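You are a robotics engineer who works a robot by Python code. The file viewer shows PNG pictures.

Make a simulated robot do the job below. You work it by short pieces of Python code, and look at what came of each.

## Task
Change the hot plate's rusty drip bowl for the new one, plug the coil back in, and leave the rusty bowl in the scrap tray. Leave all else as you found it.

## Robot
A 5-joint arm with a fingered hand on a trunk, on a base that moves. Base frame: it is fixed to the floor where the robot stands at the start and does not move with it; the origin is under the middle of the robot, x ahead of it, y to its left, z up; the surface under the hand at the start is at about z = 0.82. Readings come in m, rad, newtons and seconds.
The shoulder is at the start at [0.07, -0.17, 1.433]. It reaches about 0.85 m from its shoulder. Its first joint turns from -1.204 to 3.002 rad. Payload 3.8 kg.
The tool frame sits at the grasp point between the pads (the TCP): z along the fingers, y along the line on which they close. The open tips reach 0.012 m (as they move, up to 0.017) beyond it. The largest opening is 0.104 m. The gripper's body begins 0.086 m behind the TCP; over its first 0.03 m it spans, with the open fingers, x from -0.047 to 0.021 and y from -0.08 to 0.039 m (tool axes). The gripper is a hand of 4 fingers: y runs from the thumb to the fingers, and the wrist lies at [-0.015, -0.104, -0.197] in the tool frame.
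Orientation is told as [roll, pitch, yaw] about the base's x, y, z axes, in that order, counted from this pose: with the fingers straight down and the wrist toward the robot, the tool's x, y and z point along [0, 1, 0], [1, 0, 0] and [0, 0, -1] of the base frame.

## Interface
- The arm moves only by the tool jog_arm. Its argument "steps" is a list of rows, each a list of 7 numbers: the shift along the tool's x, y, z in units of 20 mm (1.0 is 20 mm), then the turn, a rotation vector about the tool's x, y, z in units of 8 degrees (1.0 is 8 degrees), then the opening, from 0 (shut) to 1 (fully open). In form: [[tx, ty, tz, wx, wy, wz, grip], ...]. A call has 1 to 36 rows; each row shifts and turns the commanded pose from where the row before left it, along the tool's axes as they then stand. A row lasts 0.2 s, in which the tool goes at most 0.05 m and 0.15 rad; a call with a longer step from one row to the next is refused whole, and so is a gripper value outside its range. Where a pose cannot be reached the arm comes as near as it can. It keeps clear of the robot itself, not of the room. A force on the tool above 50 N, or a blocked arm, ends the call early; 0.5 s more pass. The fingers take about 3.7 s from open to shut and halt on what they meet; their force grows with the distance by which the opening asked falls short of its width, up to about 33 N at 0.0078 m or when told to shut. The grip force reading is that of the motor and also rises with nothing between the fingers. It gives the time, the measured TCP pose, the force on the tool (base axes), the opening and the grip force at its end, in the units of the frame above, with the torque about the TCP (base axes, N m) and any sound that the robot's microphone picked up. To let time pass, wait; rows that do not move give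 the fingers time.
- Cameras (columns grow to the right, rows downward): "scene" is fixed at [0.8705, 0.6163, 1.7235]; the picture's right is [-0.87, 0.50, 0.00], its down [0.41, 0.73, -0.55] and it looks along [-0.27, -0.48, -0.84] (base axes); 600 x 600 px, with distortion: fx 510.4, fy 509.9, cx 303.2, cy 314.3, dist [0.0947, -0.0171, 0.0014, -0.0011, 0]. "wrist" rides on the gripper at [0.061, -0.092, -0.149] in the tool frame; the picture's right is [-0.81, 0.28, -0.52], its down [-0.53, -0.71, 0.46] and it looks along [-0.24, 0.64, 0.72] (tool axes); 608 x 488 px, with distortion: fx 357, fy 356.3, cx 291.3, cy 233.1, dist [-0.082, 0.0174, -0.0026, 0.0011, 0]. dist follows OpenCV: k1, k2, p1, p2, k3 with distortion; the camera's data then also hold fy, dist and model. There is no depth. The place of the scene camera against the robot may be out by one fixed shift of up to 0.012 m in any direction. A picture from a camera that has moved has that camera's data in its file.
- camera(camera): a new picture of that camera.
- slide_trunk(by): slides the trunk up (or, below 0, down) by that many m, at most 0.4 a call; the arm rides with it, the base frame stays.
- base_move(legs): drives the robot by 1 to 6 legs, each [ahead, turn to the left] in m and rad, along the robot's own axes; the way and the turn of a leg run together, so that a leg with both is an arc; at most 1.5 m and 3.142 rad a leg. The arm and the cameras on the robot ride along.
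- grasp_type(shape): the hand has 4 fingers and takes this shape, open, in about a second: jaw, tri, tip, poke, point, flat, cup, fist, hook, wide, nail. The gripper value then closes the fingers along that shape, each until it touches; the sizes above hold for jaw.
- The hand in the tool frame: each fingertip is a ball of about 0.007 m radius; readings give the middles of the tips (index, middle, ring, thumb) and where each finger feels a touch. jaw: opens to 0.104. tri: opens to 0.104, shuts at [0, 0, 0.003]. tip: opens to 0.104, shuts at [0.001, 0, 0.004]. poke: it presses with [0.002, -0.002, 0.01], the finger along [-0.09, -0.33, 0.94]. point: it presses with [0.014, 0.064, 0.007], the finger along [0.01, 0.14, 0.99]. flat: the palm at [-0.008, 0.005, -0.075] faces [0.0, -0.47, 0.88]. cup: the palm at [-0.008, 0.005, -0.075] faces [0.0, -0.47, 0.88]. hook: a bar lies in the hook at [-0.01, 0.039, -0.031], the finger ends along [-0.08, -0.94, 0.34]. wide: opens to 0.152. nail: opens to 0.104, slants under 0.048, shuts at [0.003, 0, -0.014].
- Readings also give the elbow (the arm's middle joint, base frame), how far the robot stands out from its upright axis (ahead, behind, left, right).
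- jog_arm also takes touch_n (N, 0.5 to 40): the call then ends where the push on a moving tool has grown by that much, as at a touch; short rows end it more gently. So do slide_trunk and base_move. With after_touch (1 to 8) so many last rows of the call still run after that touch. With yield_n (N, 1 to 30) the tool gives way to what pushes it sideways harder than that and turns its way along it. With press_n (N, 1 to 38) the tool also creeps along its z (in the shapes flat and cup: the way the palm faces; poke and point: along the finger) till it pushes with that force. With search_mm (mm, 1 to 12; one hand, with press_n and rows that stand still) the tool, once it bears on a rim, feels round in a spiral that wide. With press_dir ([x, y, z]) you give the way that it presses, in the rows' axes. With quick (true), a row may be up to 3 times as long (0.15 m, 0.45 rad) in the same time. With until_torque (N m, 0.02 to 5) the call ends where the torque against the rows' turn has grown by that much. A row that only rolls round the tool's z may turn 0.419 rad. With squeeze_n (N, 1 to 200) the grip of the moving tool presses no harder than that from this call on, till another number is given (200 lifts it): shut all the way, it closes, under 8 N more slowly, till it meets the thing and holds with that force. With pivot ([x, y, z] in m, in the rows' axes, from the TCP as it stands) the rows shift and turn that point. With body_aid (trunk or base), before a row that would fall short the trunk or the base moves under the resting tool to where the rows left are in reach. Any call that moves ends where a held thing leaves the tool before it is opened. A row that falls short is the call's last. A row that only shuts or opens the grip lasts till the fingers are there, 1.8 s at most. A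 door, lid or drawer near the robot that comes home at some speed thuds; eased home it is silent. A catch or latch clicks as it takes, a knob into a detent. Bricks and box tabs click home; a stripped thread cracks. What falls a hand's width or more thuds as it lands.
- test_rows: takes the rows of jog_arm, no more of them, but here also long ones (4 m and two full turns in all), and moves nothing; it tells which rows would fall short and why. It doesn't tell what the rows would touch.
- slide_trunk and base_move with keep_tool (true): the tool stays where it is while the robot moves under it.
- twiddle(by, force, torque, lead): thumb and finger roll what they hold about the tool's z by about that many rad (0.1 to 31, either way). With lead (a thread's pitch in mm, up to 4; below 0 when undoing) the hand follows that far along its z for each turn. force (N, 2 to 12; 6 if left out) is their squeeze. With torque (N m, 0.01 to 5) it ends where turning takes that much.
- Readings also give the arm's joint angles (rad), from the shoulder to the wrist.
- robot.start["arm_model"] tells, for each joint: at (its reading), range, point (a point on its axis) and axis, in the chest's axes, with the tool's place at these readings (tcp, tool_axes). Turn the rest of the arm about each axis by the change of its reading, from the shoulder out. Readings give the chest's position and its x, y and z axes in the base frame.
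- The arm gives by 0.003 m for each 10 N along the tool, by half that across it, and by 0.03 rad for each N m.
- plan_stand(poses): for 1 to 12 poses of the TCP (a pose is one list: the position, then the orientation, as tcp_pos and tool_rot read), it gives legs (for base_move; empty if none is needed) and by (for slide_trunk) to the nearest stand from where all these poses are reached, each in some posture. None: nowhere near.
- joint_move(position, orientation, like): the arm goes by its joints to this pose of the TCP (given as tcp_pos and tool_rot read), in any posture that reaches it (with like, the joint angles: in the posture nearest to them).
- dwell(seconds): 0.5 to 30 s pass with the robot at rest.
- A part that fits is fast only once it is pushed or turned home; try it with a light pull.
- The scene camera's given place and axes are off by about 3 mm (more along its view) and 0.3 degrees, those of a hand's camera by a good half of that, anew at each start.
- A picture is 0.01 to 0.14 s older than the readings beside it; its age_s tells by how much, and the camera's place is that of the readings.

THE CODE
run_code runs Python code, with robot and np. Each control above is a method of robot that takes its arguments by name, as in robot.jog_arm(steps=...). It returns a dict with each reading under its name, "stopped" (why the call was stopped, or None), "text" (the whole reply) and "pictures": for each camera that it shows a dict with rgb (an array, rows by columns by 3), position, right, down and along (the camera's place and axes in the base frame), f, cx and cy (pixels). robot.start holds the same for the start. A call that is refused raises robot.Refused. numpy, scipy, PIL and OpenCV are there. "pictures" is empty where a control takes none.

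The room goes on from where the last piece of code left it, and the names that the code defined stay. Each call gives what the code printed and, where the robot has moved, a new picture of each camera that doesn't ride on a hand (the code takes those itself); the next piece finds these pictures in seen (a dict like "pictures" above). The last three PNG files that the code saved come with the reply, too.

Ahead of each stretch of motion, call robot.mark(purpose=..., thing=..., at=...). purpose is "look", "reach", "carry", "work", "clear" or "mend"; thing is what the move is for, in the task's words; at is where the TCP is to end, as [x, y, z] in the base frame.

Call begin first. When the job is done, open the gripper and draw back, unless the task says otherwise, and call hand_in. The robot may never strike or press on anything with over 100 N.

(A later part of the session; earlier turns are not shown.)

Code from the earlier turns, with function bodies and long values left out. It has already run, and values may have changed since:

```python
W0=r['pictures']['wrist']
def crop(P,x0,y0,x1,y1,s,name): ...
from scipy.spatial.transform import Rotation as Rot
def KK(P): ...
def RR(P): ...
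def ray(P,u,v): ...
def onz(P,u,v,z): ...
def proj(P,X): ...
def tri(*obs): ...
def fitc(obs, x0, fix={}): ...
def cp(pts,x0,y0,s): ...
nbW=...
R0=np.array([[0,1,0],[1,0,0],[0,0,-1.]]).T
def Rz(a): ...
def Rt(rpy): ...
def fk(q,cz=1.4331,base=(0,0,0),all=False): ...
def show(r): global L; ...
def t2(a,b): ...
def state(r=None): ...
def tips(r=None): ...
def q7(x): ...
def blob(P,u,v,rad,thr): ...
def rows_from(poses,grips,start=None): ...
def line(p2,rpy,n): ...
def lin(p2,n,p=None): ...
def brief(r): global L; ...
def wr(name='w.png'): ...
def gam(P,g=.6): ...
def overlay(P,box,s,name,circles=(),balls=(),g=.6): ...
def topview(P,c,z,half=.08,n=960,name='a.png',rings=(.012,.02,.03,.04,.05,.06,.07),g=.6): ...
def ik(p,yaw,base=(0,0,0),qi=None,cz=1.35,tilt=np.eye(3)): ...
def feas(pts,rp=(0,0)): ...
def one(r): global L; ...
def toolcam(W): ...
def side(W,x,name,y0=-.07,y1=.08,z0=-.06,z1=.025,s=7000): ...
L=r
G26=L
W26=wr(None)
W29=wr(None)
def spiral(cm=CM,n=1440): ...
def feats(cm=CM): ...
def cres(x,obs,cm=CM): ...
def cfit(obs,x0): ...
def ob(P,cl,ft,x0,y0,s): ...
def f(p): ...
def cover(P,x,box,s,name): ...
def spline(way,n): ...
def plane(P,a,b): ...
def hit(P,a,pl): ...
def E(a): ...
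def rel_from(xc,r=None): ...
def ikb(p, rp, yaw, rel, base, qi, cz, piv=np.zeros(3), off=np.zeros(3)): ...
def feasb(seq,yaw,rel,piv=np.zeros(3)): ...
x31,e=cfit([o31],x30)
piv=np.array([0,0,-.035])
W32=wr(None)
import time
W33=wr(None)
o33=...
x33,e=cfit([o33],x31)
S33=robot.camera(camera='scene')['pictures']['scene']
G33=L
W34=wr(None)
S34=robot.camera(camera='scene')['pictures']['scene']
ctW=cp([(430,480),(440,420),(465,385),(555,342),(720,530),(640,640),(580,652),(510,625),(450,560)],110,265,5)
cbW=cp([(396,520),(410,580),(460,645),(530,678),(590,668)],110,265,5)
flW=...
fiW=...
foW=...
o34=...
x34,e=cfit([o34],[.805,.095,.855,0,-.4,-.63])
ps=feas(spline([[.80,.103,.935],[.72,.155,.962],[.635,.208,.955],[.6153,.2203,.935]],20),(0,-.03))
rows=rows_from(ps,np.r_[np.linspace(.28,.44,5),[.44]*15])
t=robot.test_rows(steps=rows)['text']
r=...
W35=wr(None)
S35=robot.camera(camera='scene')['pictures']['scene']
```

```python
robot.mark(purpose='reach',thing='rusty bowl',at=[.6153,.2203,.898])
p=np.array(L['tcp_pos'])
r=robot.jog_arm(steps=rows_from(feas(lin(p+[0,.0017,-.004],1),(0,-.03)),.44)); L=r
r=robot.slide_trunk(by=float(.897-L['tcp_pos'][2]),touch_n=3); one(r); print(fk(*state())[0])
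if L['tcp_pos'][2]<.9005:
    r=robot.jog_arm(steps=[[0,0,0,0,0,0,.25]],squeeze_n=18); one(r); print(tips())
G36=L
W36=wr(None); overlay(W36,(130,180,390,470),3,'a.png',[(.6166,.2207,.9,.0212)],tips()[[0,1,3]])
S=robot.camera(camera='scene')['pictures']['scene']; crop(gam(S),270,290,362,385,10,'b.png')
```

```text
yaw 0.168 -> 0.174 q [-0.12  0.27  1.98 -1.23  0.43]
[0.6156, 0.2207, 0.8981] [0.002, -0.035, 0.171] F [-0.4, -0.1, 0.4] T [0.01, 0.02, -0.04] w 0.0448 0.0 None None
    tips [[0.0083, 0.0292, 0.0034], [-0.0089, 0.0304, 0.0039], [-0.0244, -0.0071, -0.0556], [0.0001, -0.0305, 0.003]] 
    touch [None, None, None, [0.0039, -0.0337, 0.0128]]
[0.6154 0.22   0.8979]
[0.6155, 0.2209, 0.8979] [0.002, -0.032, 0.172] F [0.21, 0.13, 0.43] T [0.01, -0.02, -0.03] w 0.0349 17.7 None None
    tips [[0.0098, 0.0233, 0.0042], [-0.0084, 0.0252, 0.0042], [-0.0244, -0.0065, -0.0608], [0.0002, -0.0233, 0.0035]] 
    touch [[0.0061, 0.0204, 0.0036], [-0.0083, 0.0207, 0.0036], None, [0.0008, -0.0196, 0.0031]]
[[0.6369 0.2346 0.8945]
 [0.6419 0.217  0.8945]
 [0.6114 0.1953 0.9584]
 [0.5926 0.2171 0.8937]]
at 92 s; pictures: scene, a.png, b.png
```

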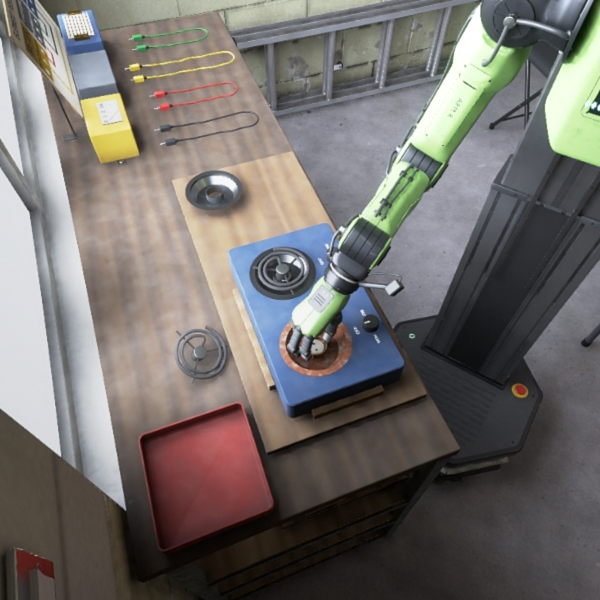

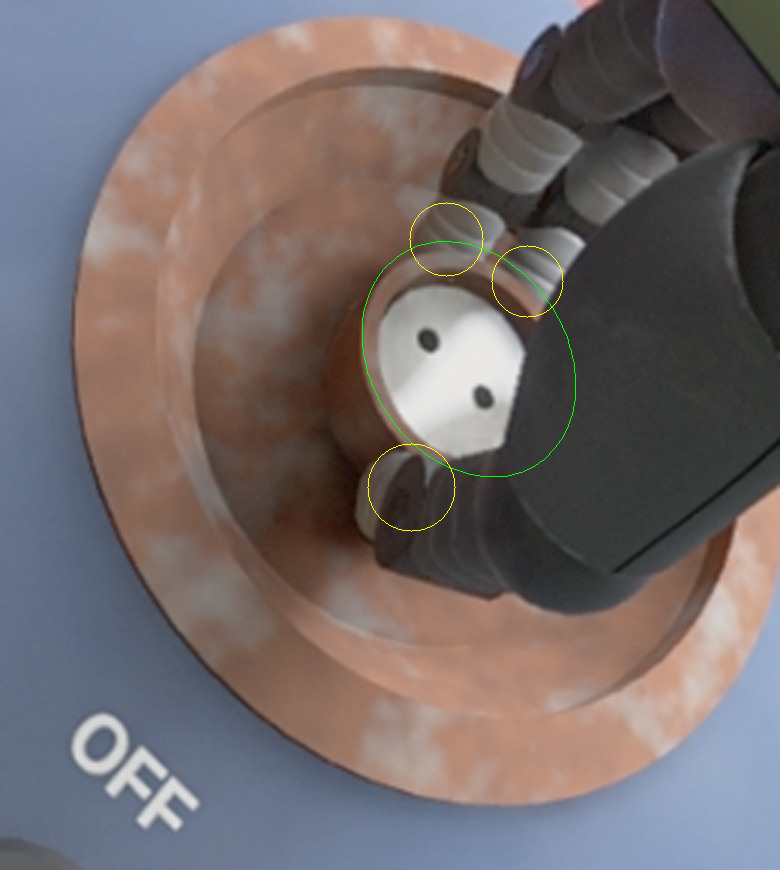

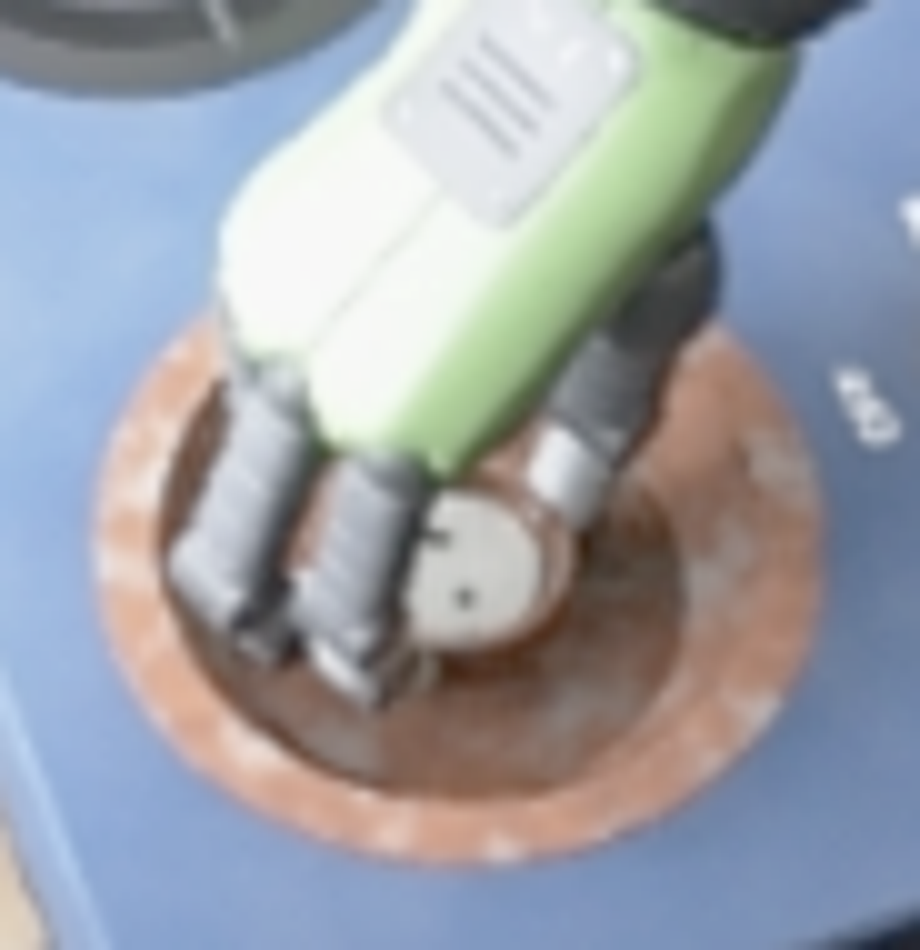

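```python
robot.mark(purpose='carry',thing='rusty bowl',at=[.6155,.2209,.945])
r=robot.slide_trunk(by=.045,touch_n=10); one(r); print(state())
W37=wr('w.png'); overlay(W37,(110,180,390,488),3,'a.png',[],tips()[[0,1,3]])
S=robot.camera(camera='scene')['pictures']['scene']; crop(gam(S),270,280,362,385,10,'b.png')
```

```text
[0.616, 0.2198, 0.9419] [0.002, -0.035, 0.173] F [-0.5, 0.0, -1.1] T [-0.01, 0.02, -0.02] w 0.0341 18.5 None None
    tips [[0.0098, 0.0233, 0.0042], [-0.0084, 0.0252, 0.0042], [-0.0258, -0.0043, -0.0664], [0.0002, -0.0233, 0.0035]] 
    touch [[0.0069, 0.02, 0.0039], [-0.0084, 0.0218, 0.0041], None, [-0.0008, -0.0184, 0.003]]
(array([-0.12 ,  0.269,  1.983, -1.225,  0.436]), np.float64(1.4135), (np.float64(0.097), np.float64(0.2356), np.float64(0.486680886663041)))
at 95 s; pictures: scene, w.png, a.png, b.png
```

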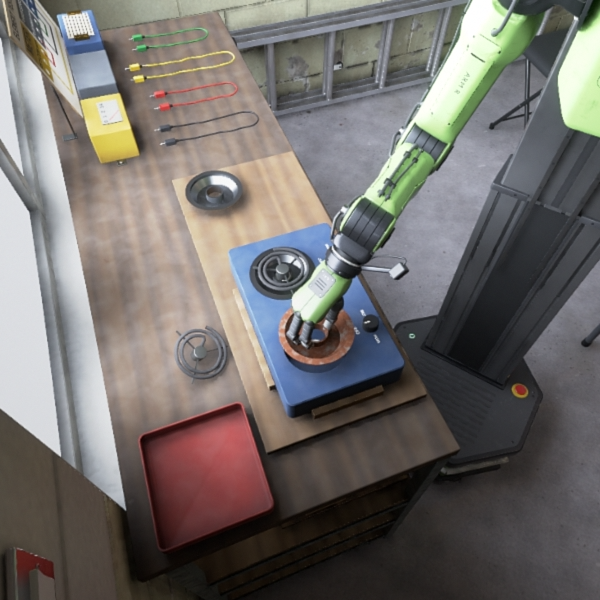

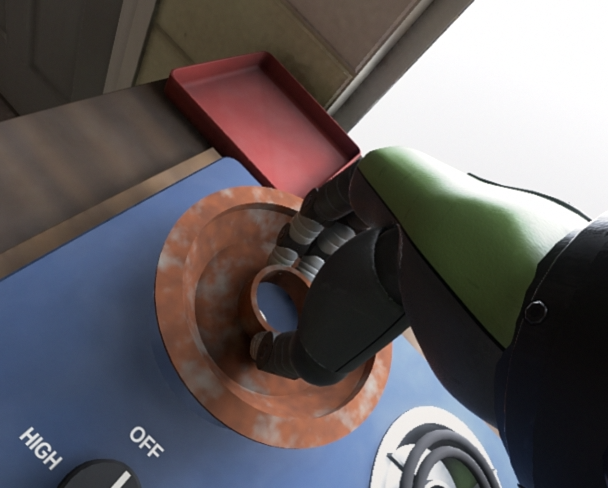

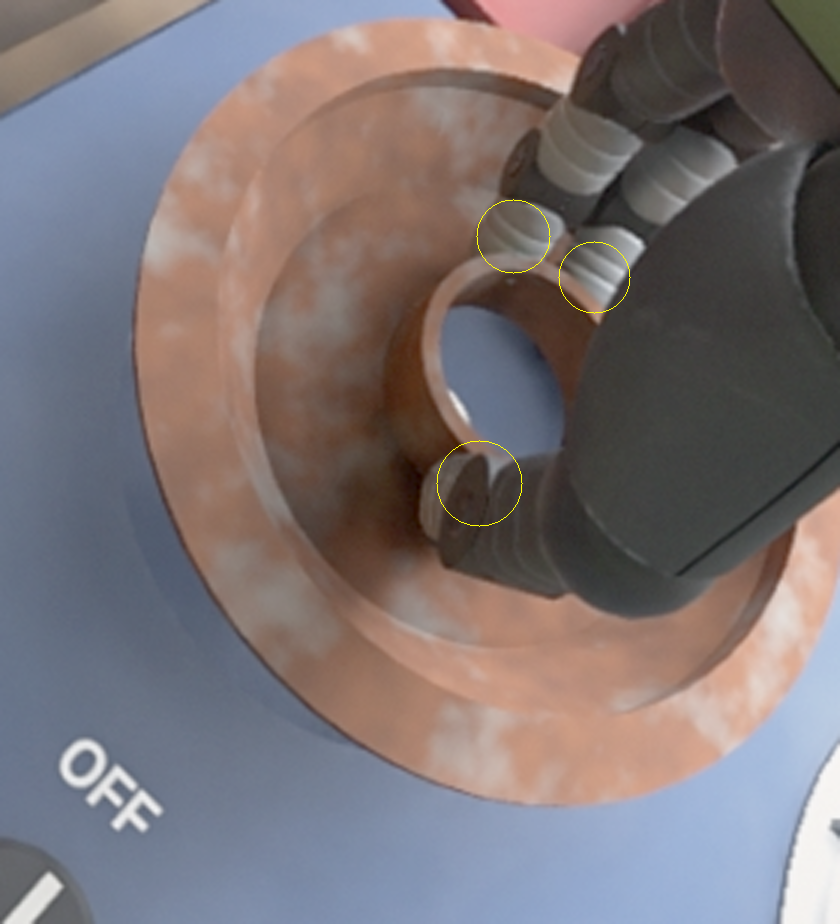

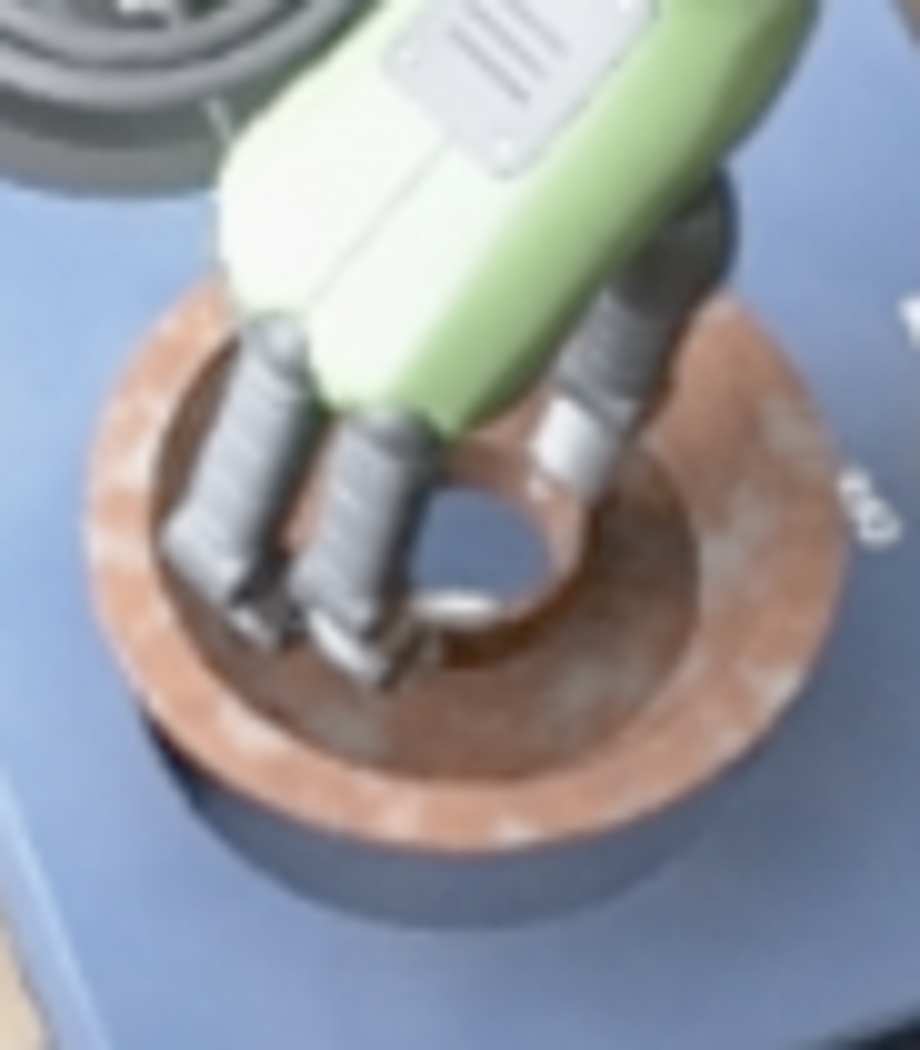

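```python
robot.mark(purpose='carry',thing='rusty bowl',at=[.882,.309,.84])
ps=feas(spline([[.68,.24,.962],[.882,.309,.968]],16),(0,-.033))
rows=rows_from(ps,.25)
t=robot.test_rows(steps=rows)['text']; print(t)
if t.startswith('every'):
    r=robot.jog_arm(steps=rows); one(r)
    if not r['stopped'] and np.linalg.norm(np.array(r['tcp_pos'][:2])-[.882,.309])<.006:
        r=robot.slide_trunk(by=float(.875-L['tcp_pos'][2])); one(r)
W38=wr('w.png')
S=robot.camera(camera='scene')['pictures']['scene']; crop(gam(S),120,380,300,570,5,'b.png')
```

```text
yaw 0.173 -> 0.181 q [ 0.86  0.19  0.6  -0.8   0.2 ]
every row is in reach
fingertips at the last pose, as now bent (base frame): [[0.903, 0.323, 0.964], [0.907, 0.305, 0.964], [0.88, 0.284, 1.034], [0.857, 0.305, 0.964]]
[0.8815, 0.3087, 0.9657] [0.0, -0.027, 0.182] F [0.3, 0.7, -0.8] T [0.01, 0.06, -0.01] w 0.0336 17.9 None None
    tips [[0.0098, 0.0233, 0.0042], [-0.0084, 0.0252, 0.0042], [-0.0258, -0.0043, -0.0664], [0.0002, -0.0233, 0.0035]] 
    touch [[0.0065, 0.0201, 0.0039], [-0.0083, 0.0208, 0.0041], None, [-0.001, -0.0191, 0.0035]]
[0.8819, 0.3086, 0.8766] [0.001, -0.028, 0.179] F [-0.1, -0.5, 0.4] T [-0.01, -0.03, 0.0] w 0.0336 17.4 None None
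    tips [[0.0098, 0.0233, 0.0042], [-0.0084, 0.0252, 0.0042], [-0.0258, -0.0043, -0.0664], [0.001, -0.0242, 0.0033]] 
    touch [[0.0078, 0.0201, 0.0045], [-0.0081, 0.0208, 0.0038], None, [-0.0005, -0.0191, 0.0034]]
at 100 s; pictures: scene, w.png, b.png
```

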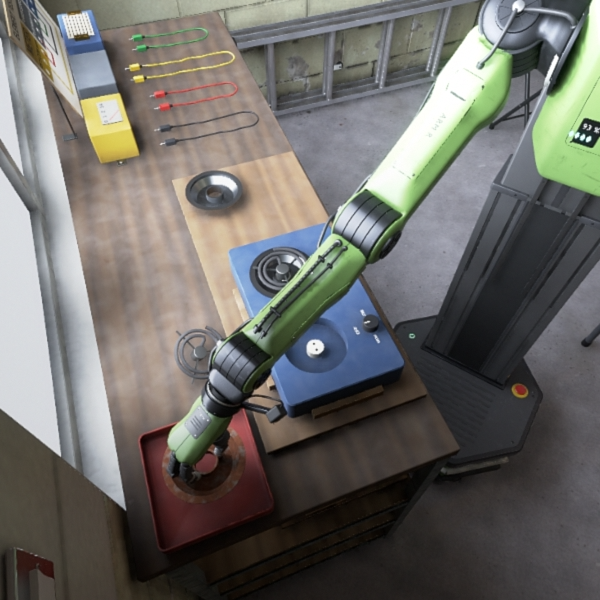

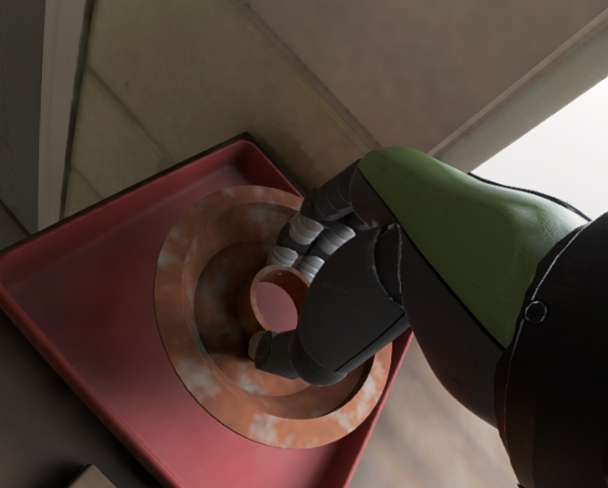

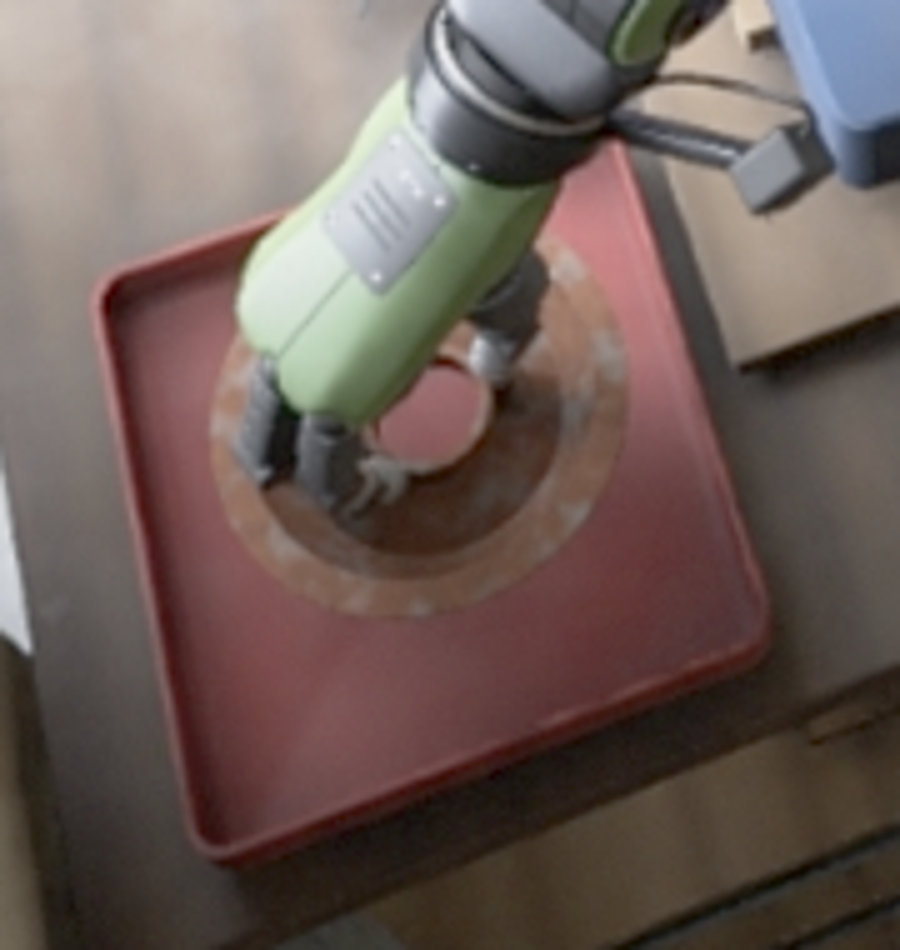

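```python
robot.mark(purpose='carry',thing='rusty bowl',at=[.882,.309,.84])
r=robot.slide_trunk(by=-.045,touch_n=3); one(r)
if r['stopped'] and L['tcp_pos'][2]<.848:
    robot.mark(purpose='clear',thing='rusty bowl',at=[.882,.309,.98])
    r=robot.jog_arm(steps=[[0,0,0,0,0,0,.44]]*2); one(r)
    r=robot.slide_trunk(by=.135); one(r)
W39=wr('w.png')
q,cz,bs=state()
for h in (-.2,-.1,0,.1):
    for z in (.99,.96):
        x,e=ik(np.array([.595,-.287,z]),-1.,(bs[0],bs[1],h),qi=np.array([.4,.4,1.3,-1.2,.6]),cz=cz,tilt=R0.T@Rt([0,-.03,0])); print(h,z,x.round(2),round(e,4),fk(x[:5],cz,(bs[0],bs[1],h),True)[2][2])
```

```text
[0.8821, 0.3083, 0.8388] [0.001, -0.028, 0.179] F [0.0, -0.8, -0.5] T [0.01, -0.02, -0.03] w 0.0342 17.7 None the force on the tool changed by as much as was asked; the commanded pose is now the measured one
    tips [[0.0089, 0.023, 0.0038], [-0.0098, 0.0247, 0.0034], [-0.0258, -0.0043, -0.0664], [-0.0001, -0.0242, 0.0029]] 
    touch [[0.0068, 0.019, 0.003], [-0.0079, 0.0195, 0.0029], None, [0.0003, -0.0203, 0.0034]]
[0.8819, 0.3081, 0.8387] [0.001, -0.028, 0.179] F [0.19, 0.23, 0.52] T [0.02, 0.03, 0.0] w 0.0453 0.1 None None
    tips [[0.0093, 0.0291, 0.0037], [-0.0095, 0.0285, 0.0031], [-0.0258, -0.0043, -0.0664], [-0.0008, -0.0312, 0.0031]] 
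    touch [None, None, None, [0.0037, -0.0342, 0.0126]]
[0.8828, 0.31, 0.9747] [0.001, -0.028, 0.181] F [0.3, 0.3, 0.7] T [-0.02, -0.01, -0.02] w 0.0465 0.0 None None
    tips [[0.0088, 0.0292, 0.0035], [-0.0087, 0.0297, 0.0036], [-0.0248, -0.0067, -0.0567], [-0.0008, -0.0312, 0.0031]] 
    touch None
-0.2 0.99 [ 0.41  0.44  1.36 -1.25  0.67 -0.94] 0.0 [ 0.25   -0.1151  1.1495]
-0.2 0.96 [ 0.39  0.42  1.28 -1.14  0.65 -0.9 ] 0.0 [ 0.2481 -0.1098  1.1455]
-0.1 0.99 [ 0.33  0.55  1.4  -1.33  0.91 -1.08] 0.0 [ 0.2546 -0.1288  1.1562]
-0.1 0.96 [ 0.31  0.53  1.33 -1.21  0.88 -1.03] 0.0 [ 0.2512 -0.1231  1.1509]
0 0.99 [ 0.28  0.65  1.4  -1.45  1.19 -1.3 ] 0.0 [ 0.27   -0.1389  1.1678]
0 0.96 [ 0.25  0.63  1.34 -1.33  1.15 -1.22] 0.0 [ 0.2636 -0.1337  1.1612]
0.1 0.99 [ 0.29  0.71  1.3  -1.65  1.53 -1.67] 0.0 [ 0.3082 -0.1365  1.1824]
0.1 0.96 [ 0.24  0.7   1.27 -1.51  1.48 -1.55] 0.0 [ 0.2963 -0.1338  1.1743]
at 107 s; pictures: scene, w.png
```

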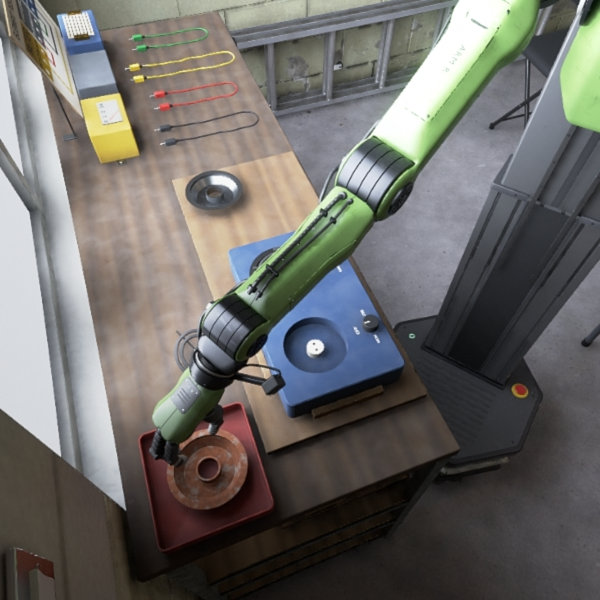

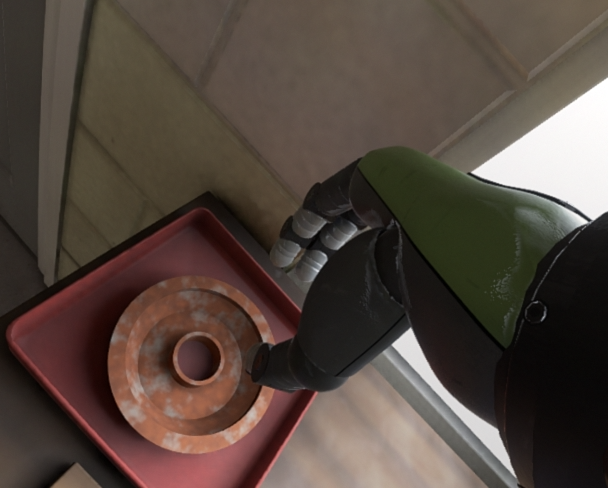

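```python
robot.mark(purpose='reach',thing='new bowl',at=[.595,-.287,.853])
q,cz,bs=state(); dh=-.1-bs[2]; Bc=np.array([bs[0],bs[1],0])
P=Bc+Rz(-dh)@(np.array([.594,-.286,.97])-Bc); print(P,dh)
r=robot.jog_arm(steps=rows_from(feas(spline([P],10),(0,-.03)),.44)); one(r)
W40=wr(None); crop(gam(W40,.8),110,270,310,470,5,'b.png')
r=robot.base_move(legs=[[0,float(dh)]]); one(r); print(state())
time.sleep(.3)
W41=wr('w.png'); crop(W41,110,260,310,470,5,'a.png')
```

```text
[0.7995 0.0759 0.97  ] -0.586680886663041
yaw 0.181 -> -0.470 q [ 0.31  0.54  1.36 -1.26  0.9 ]
[0.7994, 0.0762, 0.9682] [0.006, -0.029, -0.469] F [0.3, 0.3, 0.4] T [0.0, 0.01, -0.01] w 0.0465 0.0 None None
    tips [[0.0088, 0.0292, 0.0035], [-0.0087, 0.0297, 0.0036], [-0.0248, -0.0067, -0.0567], [-0.0008, -0.0312, 0.0031]] 
    touch None
[0.5913, -0.2861, 0.9685] [0.005, -0.029, -1.058] F [-0.1, 0.6, -0.1] T [-0.03, 0.01, 0.01] w 0.0465 0.0 None None
    tips [[0.0088, 0.0292, 0.0035], [-0.0087, 0.0297, 0.0036], [-0.0248, -0.0067, -0.0567], [-0.0008, -0.0312, 0.0031]] 
    touch None
(array([ 0.314,  0.538,  1.358, -1.253,  0.897]), np.float64(1.419), (np.float64(0.0961), np.float64(0.237), np.float64(-0.10077317361499999)))
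at 112 s; pictures: scene, b.png, w.png, a.png
```

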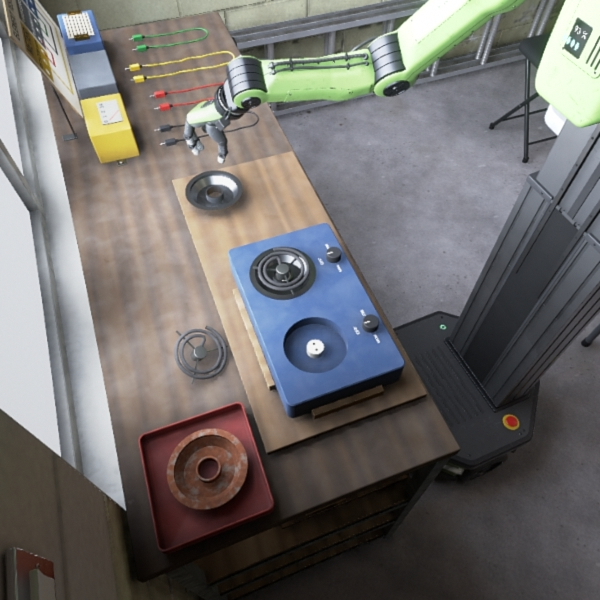

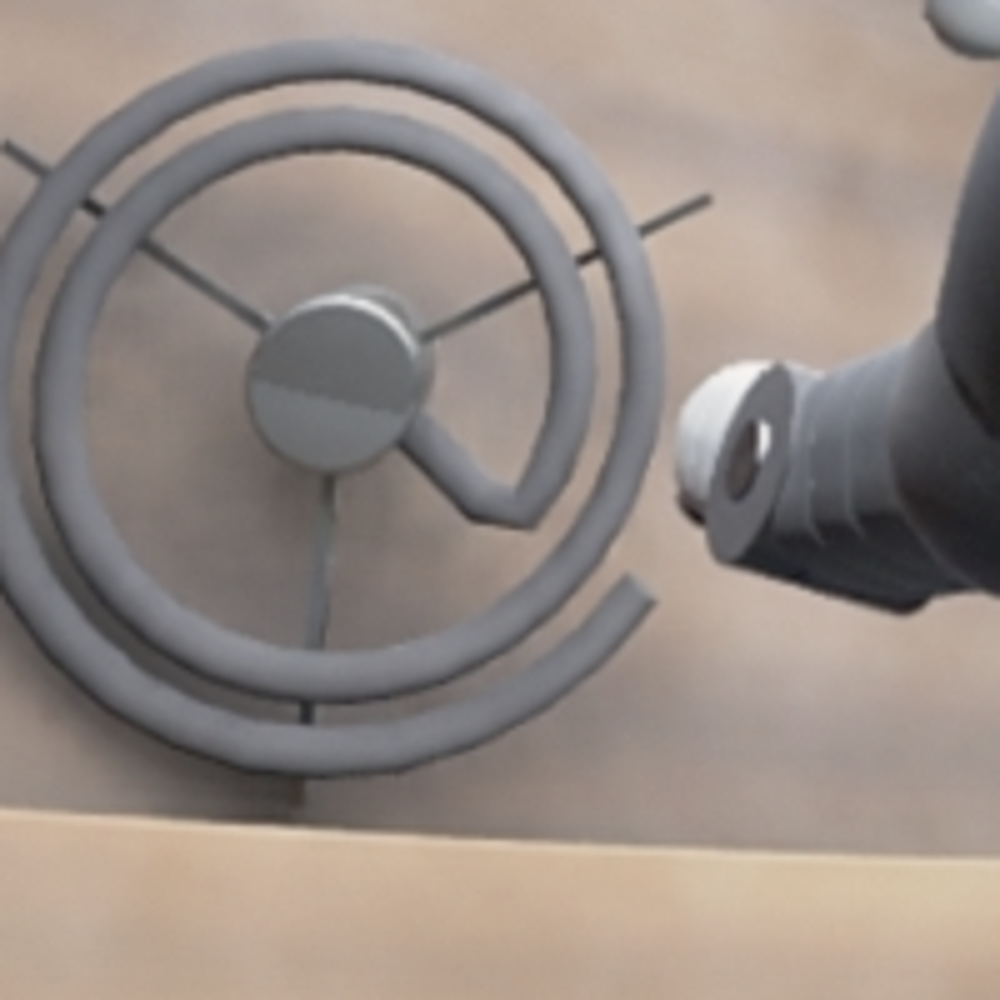

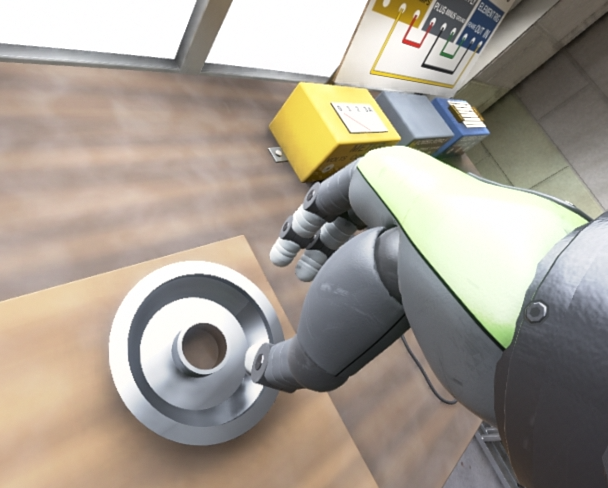

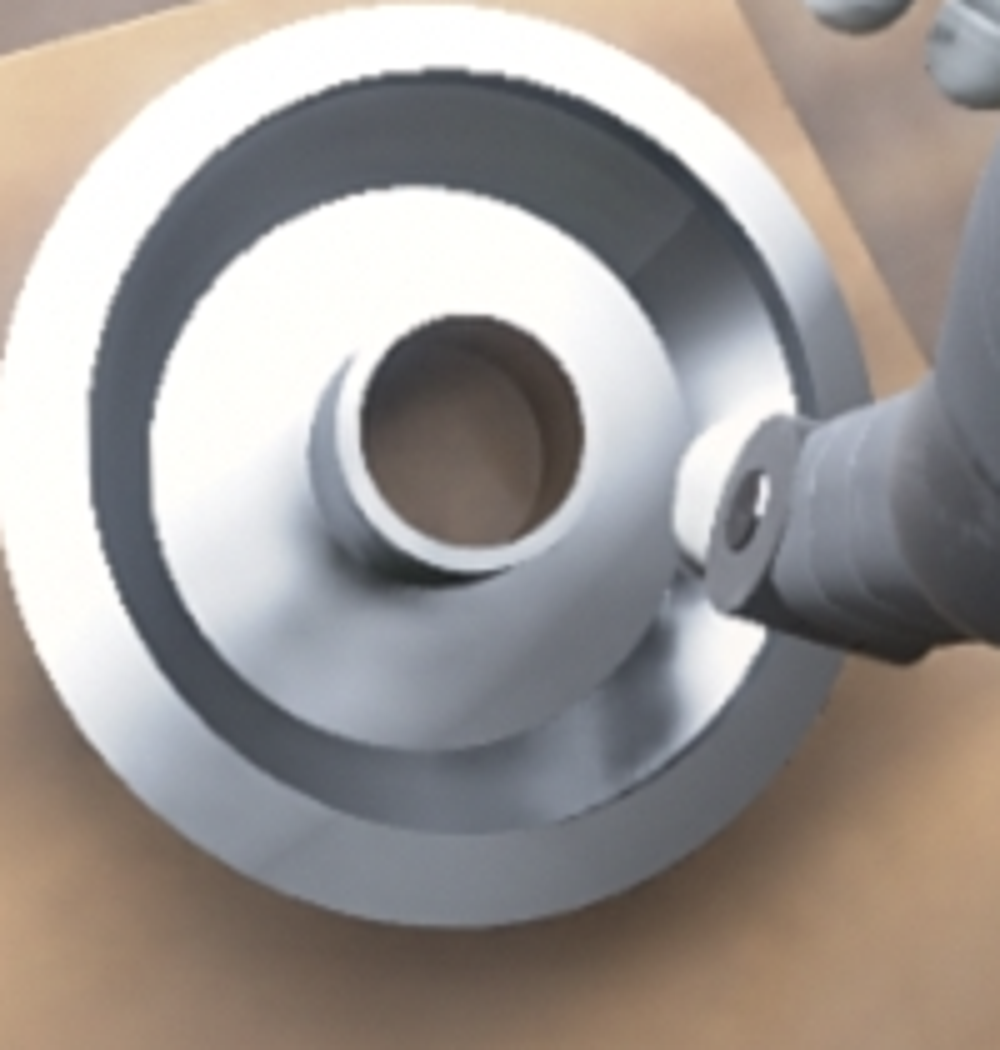

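```python
no=cp([(0,365),(70,185),(200,62),(420,3),(640,60),(790,200),(872,385),(0,565),(80,735),(230,865),(460,928),(680,865),(810,735)],110,260,5)
ni=cp([(89,430),(130,220),(260,105),(440,67),(620,115),(750,240),(806,390),(130,615),(260,775),(470,835),(640,785),(760,655)],110,260,5)
nc=cp([(360,425),(390,345),(470,314),(555,355),(585,440),(555,520),(480,548),(395,510)],110,260,5)
print(fitc([(W41,no),(W0,nbW)],[.6,-.28,.86,.06]))
print(fitc([(W41,no)],[.6,-.28,.86,.06],{'r':.0675}),fitc([(W41,ni)],[.6,-.28,.86,.06],{'r':.0558}))
for z in (.858,.862): print(fitc([(W41,no)],[.6,-.28,.86,.06],{'z':z}),fitc([(W41,nc)],[.6,-.28,.86,.02],{'z':z-.006}))
print(fk(*state())[0])
```

```text
(array([ 0.5982, -0.2884,  0.8585,  0.0684]), np.float64(0.9626156569068095))
(array([ 0.5985, -0.2874,  0.8624,  0.0675]), np.float64(0.4011245374090376)) (array([ 0.5994, -0.2866,  0.8632,  0.0558]), np.float64(1.011256997617095))
(array([ 0.5985, -0.2893,  0.858 ,  0.0687]), np.float64(0.40112453740905457)) (array([ 0.5982, -0.2896,  0.852 ,  0.0179]), np.float64(0.3191500132971618))
(array([ 0.5985, -0.2875,  0.862 ,  0.0676]), np.float64(0.4011245374090229)) (array([ 0.5982, -0.2879,  0.856 ,  0.0176]), np.float64(0.3191500132972586))
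[ 0.592  -0.2855  0.9683]
at 112 s; pictures: none, as the robot has not moved
```

```python
robot.mark(purpose='reach',thing='new bowl',at=[.5975,-.287,.854])
r=robot.jog_arm(steps=rows_from(feas(lin([.5972,-.287,.95],2),(0,-.03)),.44)); L=r
r=robot.slide_trunk(by=-.062); one(r); print(fk(*state())[0])
W42=wr(None); overlay(W42,(130,200,360,470),4,'a.png',[(.598,-.288,.855,.0176),(.598,-.288,.861,.0675)],tips()[[0,1,3]],g=1)
```

```text
yaw -1.058 -> -1.011 q [ 0.33  0.52  1.28 -1.17  0.85]
[0.5985, -0.2867, 0.8887] [-0.004, -0.031, -1.006] F [0.0, 0.6, 0.3] T [0.01, 0.01, 0.0] w 0.0465 0.1 None None
    tips [[0.0088, 0.0292, 0.0035], [-0.0087, 0.0297, 0.0036], [-0.0248, -0.0067, -0.0567], [-0.0008, -0.0312, 0.0031]] 
    touch None
[ 0.598  -0.2872  0.8898]
at 114 s; pictures: scene, a.png
```

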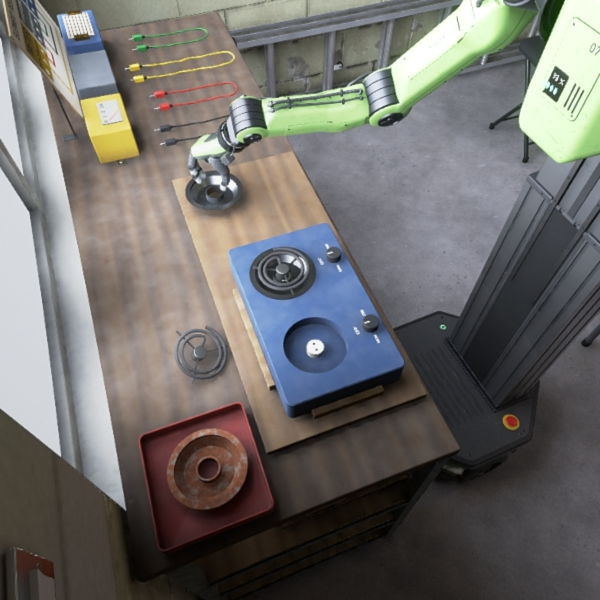

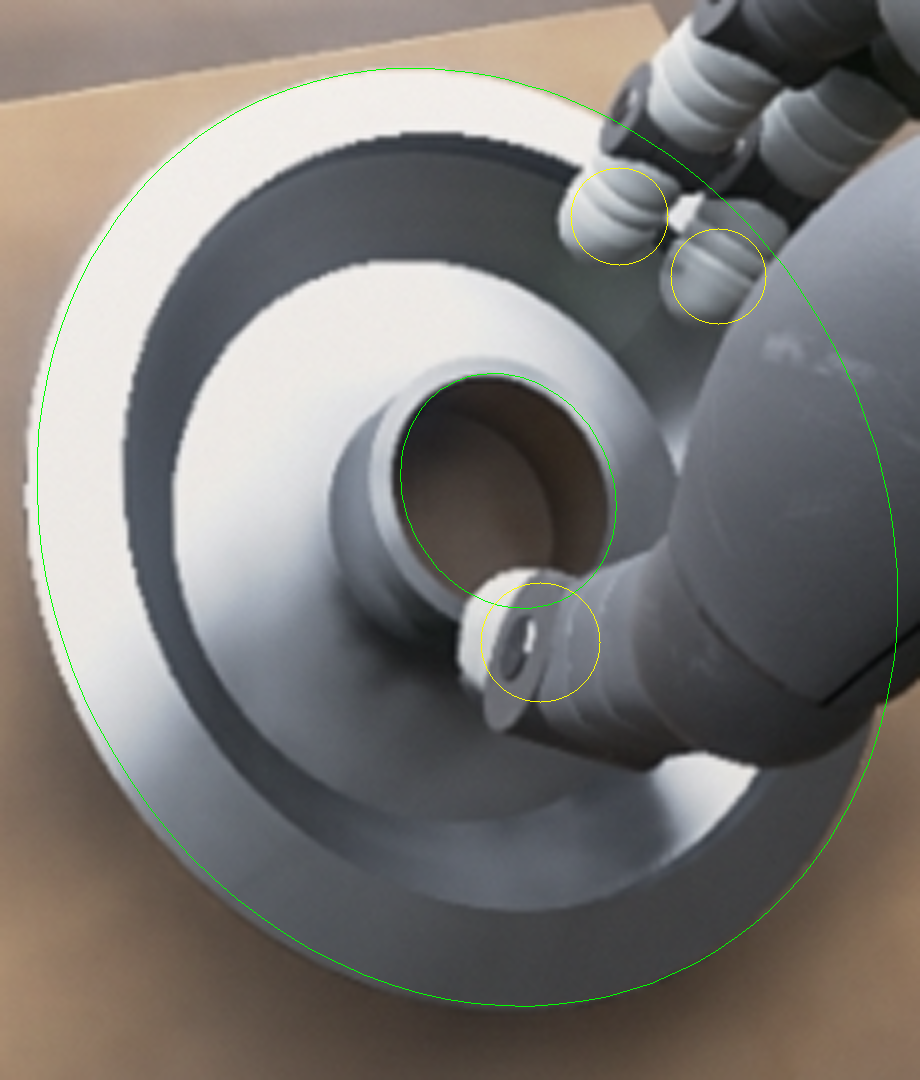

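```python
r=robot.slide_trunk(by=-.0385,touch_n=2.5); one(r); print(fk(*state())[0])
if L['tcp_pos'][2]<.856:
    r=robot.jog_arm(steps=[[0,0,0,0,0,0,.25]],squeeze_n=18); one(r)
    G43=L; W43=wr(None); overlay(W43,(110,180,410,488),3,'a.png',[],tips()[[0,1,3]],g=1)
    if .03<L['grip_width']<.039:
        robot.mark(purpose='carry',thing='new bowl',at=[.6155,.2209,.898])
        r=robot.slide_trunk(by=.115); one(r)
W44=wr(None); overlay(W44,(110,180,410,488),3,'b.png',[],tips()[[0,1,3]],g=1)
```

```text
[0.599, -0.2872, 0.8541] [0.0, -0.031, -1.005] F [0.4, -0.5, 1.0] T [0.03, 0.01, -0.03] w 0.0453 0.0 None the force on the tool changed by as much as was asked; the commanded pose is now the measured one
    tips [[0.0088, 0.0292, 0.0035], [-0.0087, 0.0297, 0.0036], [-0.0248, -0.0067, -0.0567], [-0.0003, -0.0291, 0.0031]] 
    touch [None, None, None, [0.004, -0.0335, 0.0119]]
[ 0.5995 -0.2865  0.8527]
[0.5986, -0.286, 0.8533] [0.0, -0.029, -1.003] F [-0.54, 0.02, 2.43] T [0.04, 0.04, 0.04] w 0.0319 18.0 None None
    tips [[0.0094, 0.0217, 0.0039], [-0.0094, 0.0237, 0.0034], [-0.0257, -0.0071, -0.0615], [-0.0003, -0.0247, 0.003]] 
    touch [[0.0062, 0.0185, 0.0038], [-0.0072, 0.0205, 0.0035], None, [0.0005, -0.0199, 0.0045]]
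[0.5993, -0.2865, 0.9679] [-0.002, -0.031, -1.004] F [-0.1, -0.2, -0.1] T [-0.01, 0.01, -0.03] w 0.0312 17.6 None None
    tips [[0.0091, 0.0228, 0.0035], [-0.0103, 0.024, 0.0037], [-0.0251, -0.0036, -0.0667], [-0.0003, -0.0247, 0.003]] 
    touch [[0.0061, 0.0196, 0.0036], [-0.0087, 0.0205, 0.0042], None, [0.0003, -0.0209, 0.003]]
at 120 s; pictures: scene, a.png, b.png
```

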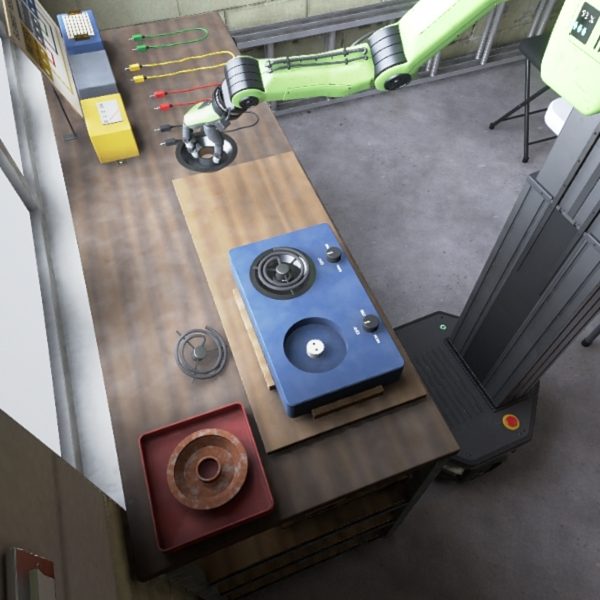

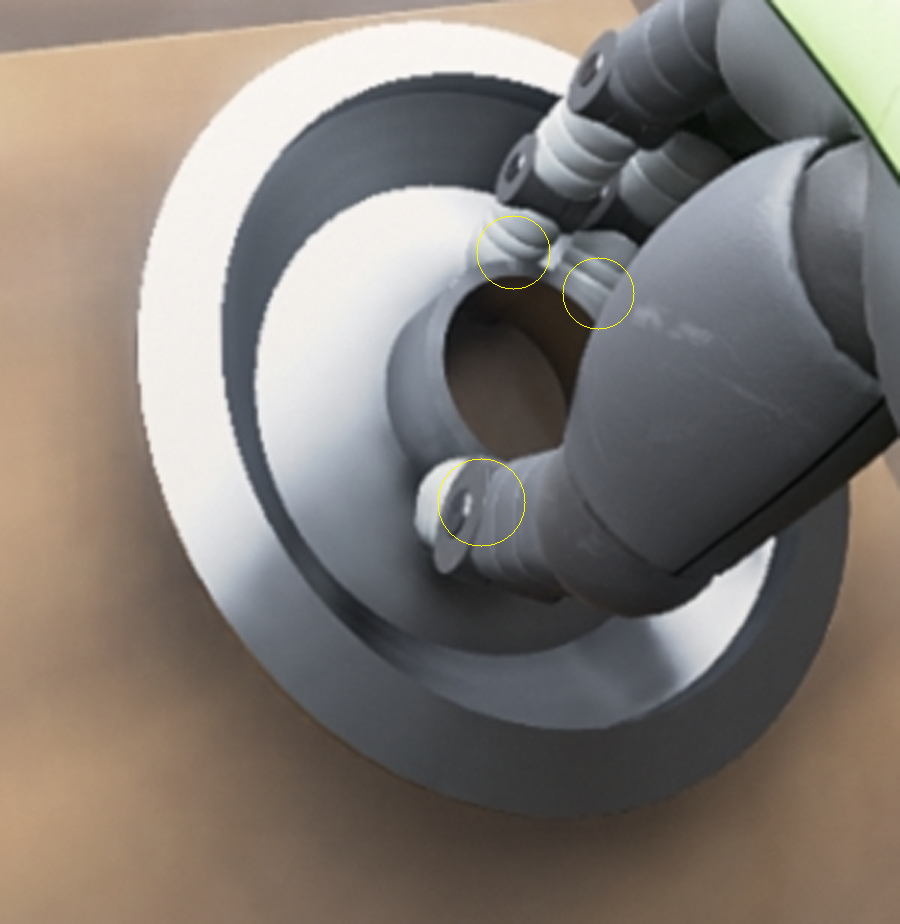

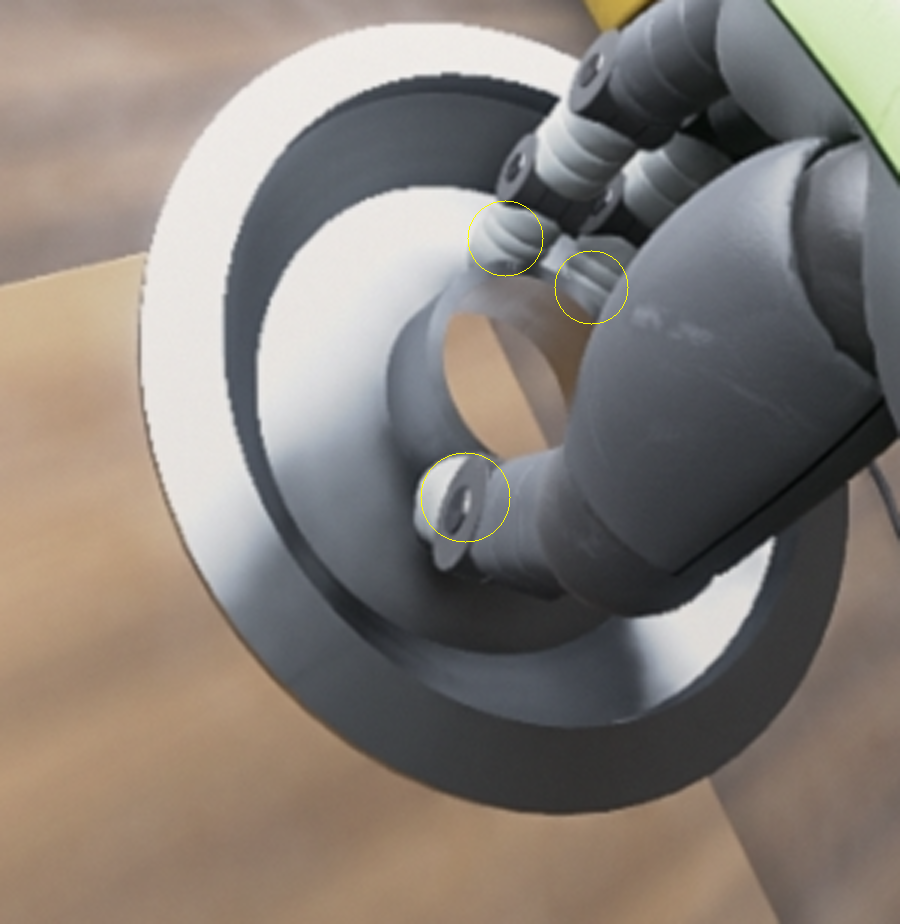

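```python
o40=ob(W40,[(340,58),(160,100),(40,215),(20,560),(130,690),(310,751),(490,720),(590,645),(500,105),(610,230),(643,370),(610,520),(500,635),(340,677),(180,625),(85,515),(62,380),(105,245),(210,155),(340,129),(470,170),(550,270),(572,380),(550,470)],{'L':(5,145),'N':(300,800),'F':(711,199),'end':(642,586),'hub':(336,383)},110,270,5)
o35=ob(S35,[(430,184),(290,225),(200,360),(190,480),(250,640),(380,730),(500,747),(650,710),(760,600),(784,470),(750,310),(660,205),(430,245),(310,295),(260,440),(300,590),(400,665),(520,683),(650,635),(720,500),(690,330),(590,225)],{'L':(386,824),'N':(815,376),'F':(197,191),'end':(553,148),'hub':(482,445)},160,315,12)
for o in (o34,o40,o35): print(cfit([o],x34))
xc,e=cfit([o34,o40],x34); print(xc,e)
Rc=E(xc[3:])
for n,p in [('pinL',(0,.0068,-.035)),('pinR',(0,-.0068,-.035)),('spokeN',feats()['N']+[0,0,-.005])]: print(n,xc[:3]+Rc@p)
sp=spiral()@Rc.T+xc[:3]; print('ring low',sp[np.argmin(sp[:,2])]-[0,0,.0035])
print('pins when set',x33[:3]+E(x33[3:])@(0,.0068,-.035),x33[:3]+E(x33[3:])@(0,-.0068,-.035))
# relative pose of the good grip
o26=ob(W26,[(520,158),(400,195),(315,290),(285,420),(320,600),(440,775),(600,865),(760,880),(890,820),(540,212),(440,250),(378,360),(385,500),(460,650),(590,755),(730,784),(850,750)],{'L':(313,152),'N':(628,962)},130,190,4)
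x26,e=cfit([o26],[.617,.221,.919,0,0,-.15]); print(x26,e)
for x_,G in ((x26,G26),(x33,G33)):
    rl=rel_from(x_,G); print(rl[0],Rot.from_matrix(rl[1]@R0.T).as_euler('xyz'),'\n',np.array(G['fingertips'])[[0,1,3]]@rl[1].T+rl[0])
rl=rel_from(x26,G26); print(np.array([G26['touch'][i] for i in (0,1,3)])@rl[1].T+rl[0])
```

```text
(array([ 0.8028,  0.1008,  0.8531, -0.1424, -0.5721, -0.5585]), np.float64(0.8257015692379877))
(array([ 0.804 ,  0.1007,  0.8537, -0.1795, -0.5813, -0.5474]), np.float64(0.552144897623557))
(array([ 0.8043,  0.1022,  0.8642, -0.149 , -0.5164, -0.5726]), np.float64(0.3280825555981088))
[ 0.8037  0.1003  0.8528 -0.1472 -0.5471 -0.5605] 1.011530038872422
pinL [0.8203 0.0918 0.8224]
pinR [0.8122 0.081  0.8241]
spokeN [0.7518 0.0954 0.8195]
ring low [0.7748 0.1299 0.8191]
pins when set [0.82   0.0938 0.8237] [0.8119 0.0829 0.8236]
[ 0.6163  0.2204  0.9157  0.0069 -0.0798 -0.143 ] 0.9242890295969818
[-0.0035  0.0039 -0.0021] [ 0.0713 -0.0898  0.3015] 
 [[ 0.0059  0.0163 -0.0035]
 [ 0.0177  0.0002 -0.0049]
 [-0.0163  0.0021 -0.005 ]]
[-0.0019  0.004  -0.0028] [ 0.225  -0.1566  0.1858] 
 [[ 0.0111  0.0162 -0.0013]
 [ 0.0213  0.0022 -0.0049]
 [-0.0199  0.0002 -0.0077]]
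[[ 0.0025  0.0149 -0.0044]
 [ 0.014  -0.0005 -0.0042]
 [-0.0118  0.0006 -0.006 ]]
at 120 s; pictures: none, as the robot has not moved
```

```python
relG=(np.array([-.0015,.0028,-.0035]),Rt([0,-.14,.27]))
q,cz,bs=state()
for h in (.55,.6,.65,.7,.75):
    b=(bs[0],bs[1],h); s=''
    for c in (1.26,1.32,1.38):
        x,e,ps=ikb(np.array([.8162,.087,.822]),(0,-.2),-.6,relG,b,np.array([.2,.5,1.3,-.8,.9]),c,piv); s+=' | %.2f %.0e el z%.2f x%.2f'%(x[5],e,*fk(x[:5],c,b,True)[2][2][[2,0]])
    s+='  socket'
    for c in (1.3,1.36,1.42):
        x,e,ps=ikb(np.array([.6165,.2205,.884]),(0,0),-.2,relG,b,np.array([-.1,.3,2.1,-1.3,.5]),c,piv); s+=' | %.2f %.0e'%(x[5],e)
    print(h,s)
```

```text
0.55  | -0.35 5e-09 el z1.01 x0.40 | -0.25 2e-08 el z1.05 x0.39 | -0.18 2e-12 el z1.10 x0.39  socket | -0.12 3e-10 | -0.04 9e-12 | 0.01 4e-09
0.6  | -0.36 9e-13 el z1.02 x0.41 | -0.24 7e-11 el z1.07 x0.39 | -0.16 2e-11 el z1.11 x0.39  socket | -0.14 1e-13 | -0.05 1e-08 | 0.02 5e-15
0.65  | -0.38 8e-14 el z1.04 x0.42 | -0.21 1e-13 el z1.08 x0.40 | -0.13 2e-09 el z1.12 x0.40  socket | -0.17 1e-10 | -0.04 2e-11 | 0.04 3e-13
0.7  | -0.40 1e-13 el z1.07 x0.43 | -0.16 2e-08 el z1.11 x0.42 | -0.09 9e-13 el z1.13 x0.41  socket | -0.20 2e-08 | -0.03 7e-14 | 0.07 3e-11
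0.75  | -0.45 4e-12 el z1.09 x0.45 | 0.01 4e-12 el z1.14 x0.43 | -0.02 4e-09 el z1.15 x0.42  socket | -0.24 3e-11 | 0.02 2e-13 | 0.13 4e-14
at 120 s; pictures: none, as the robot has not moved
```

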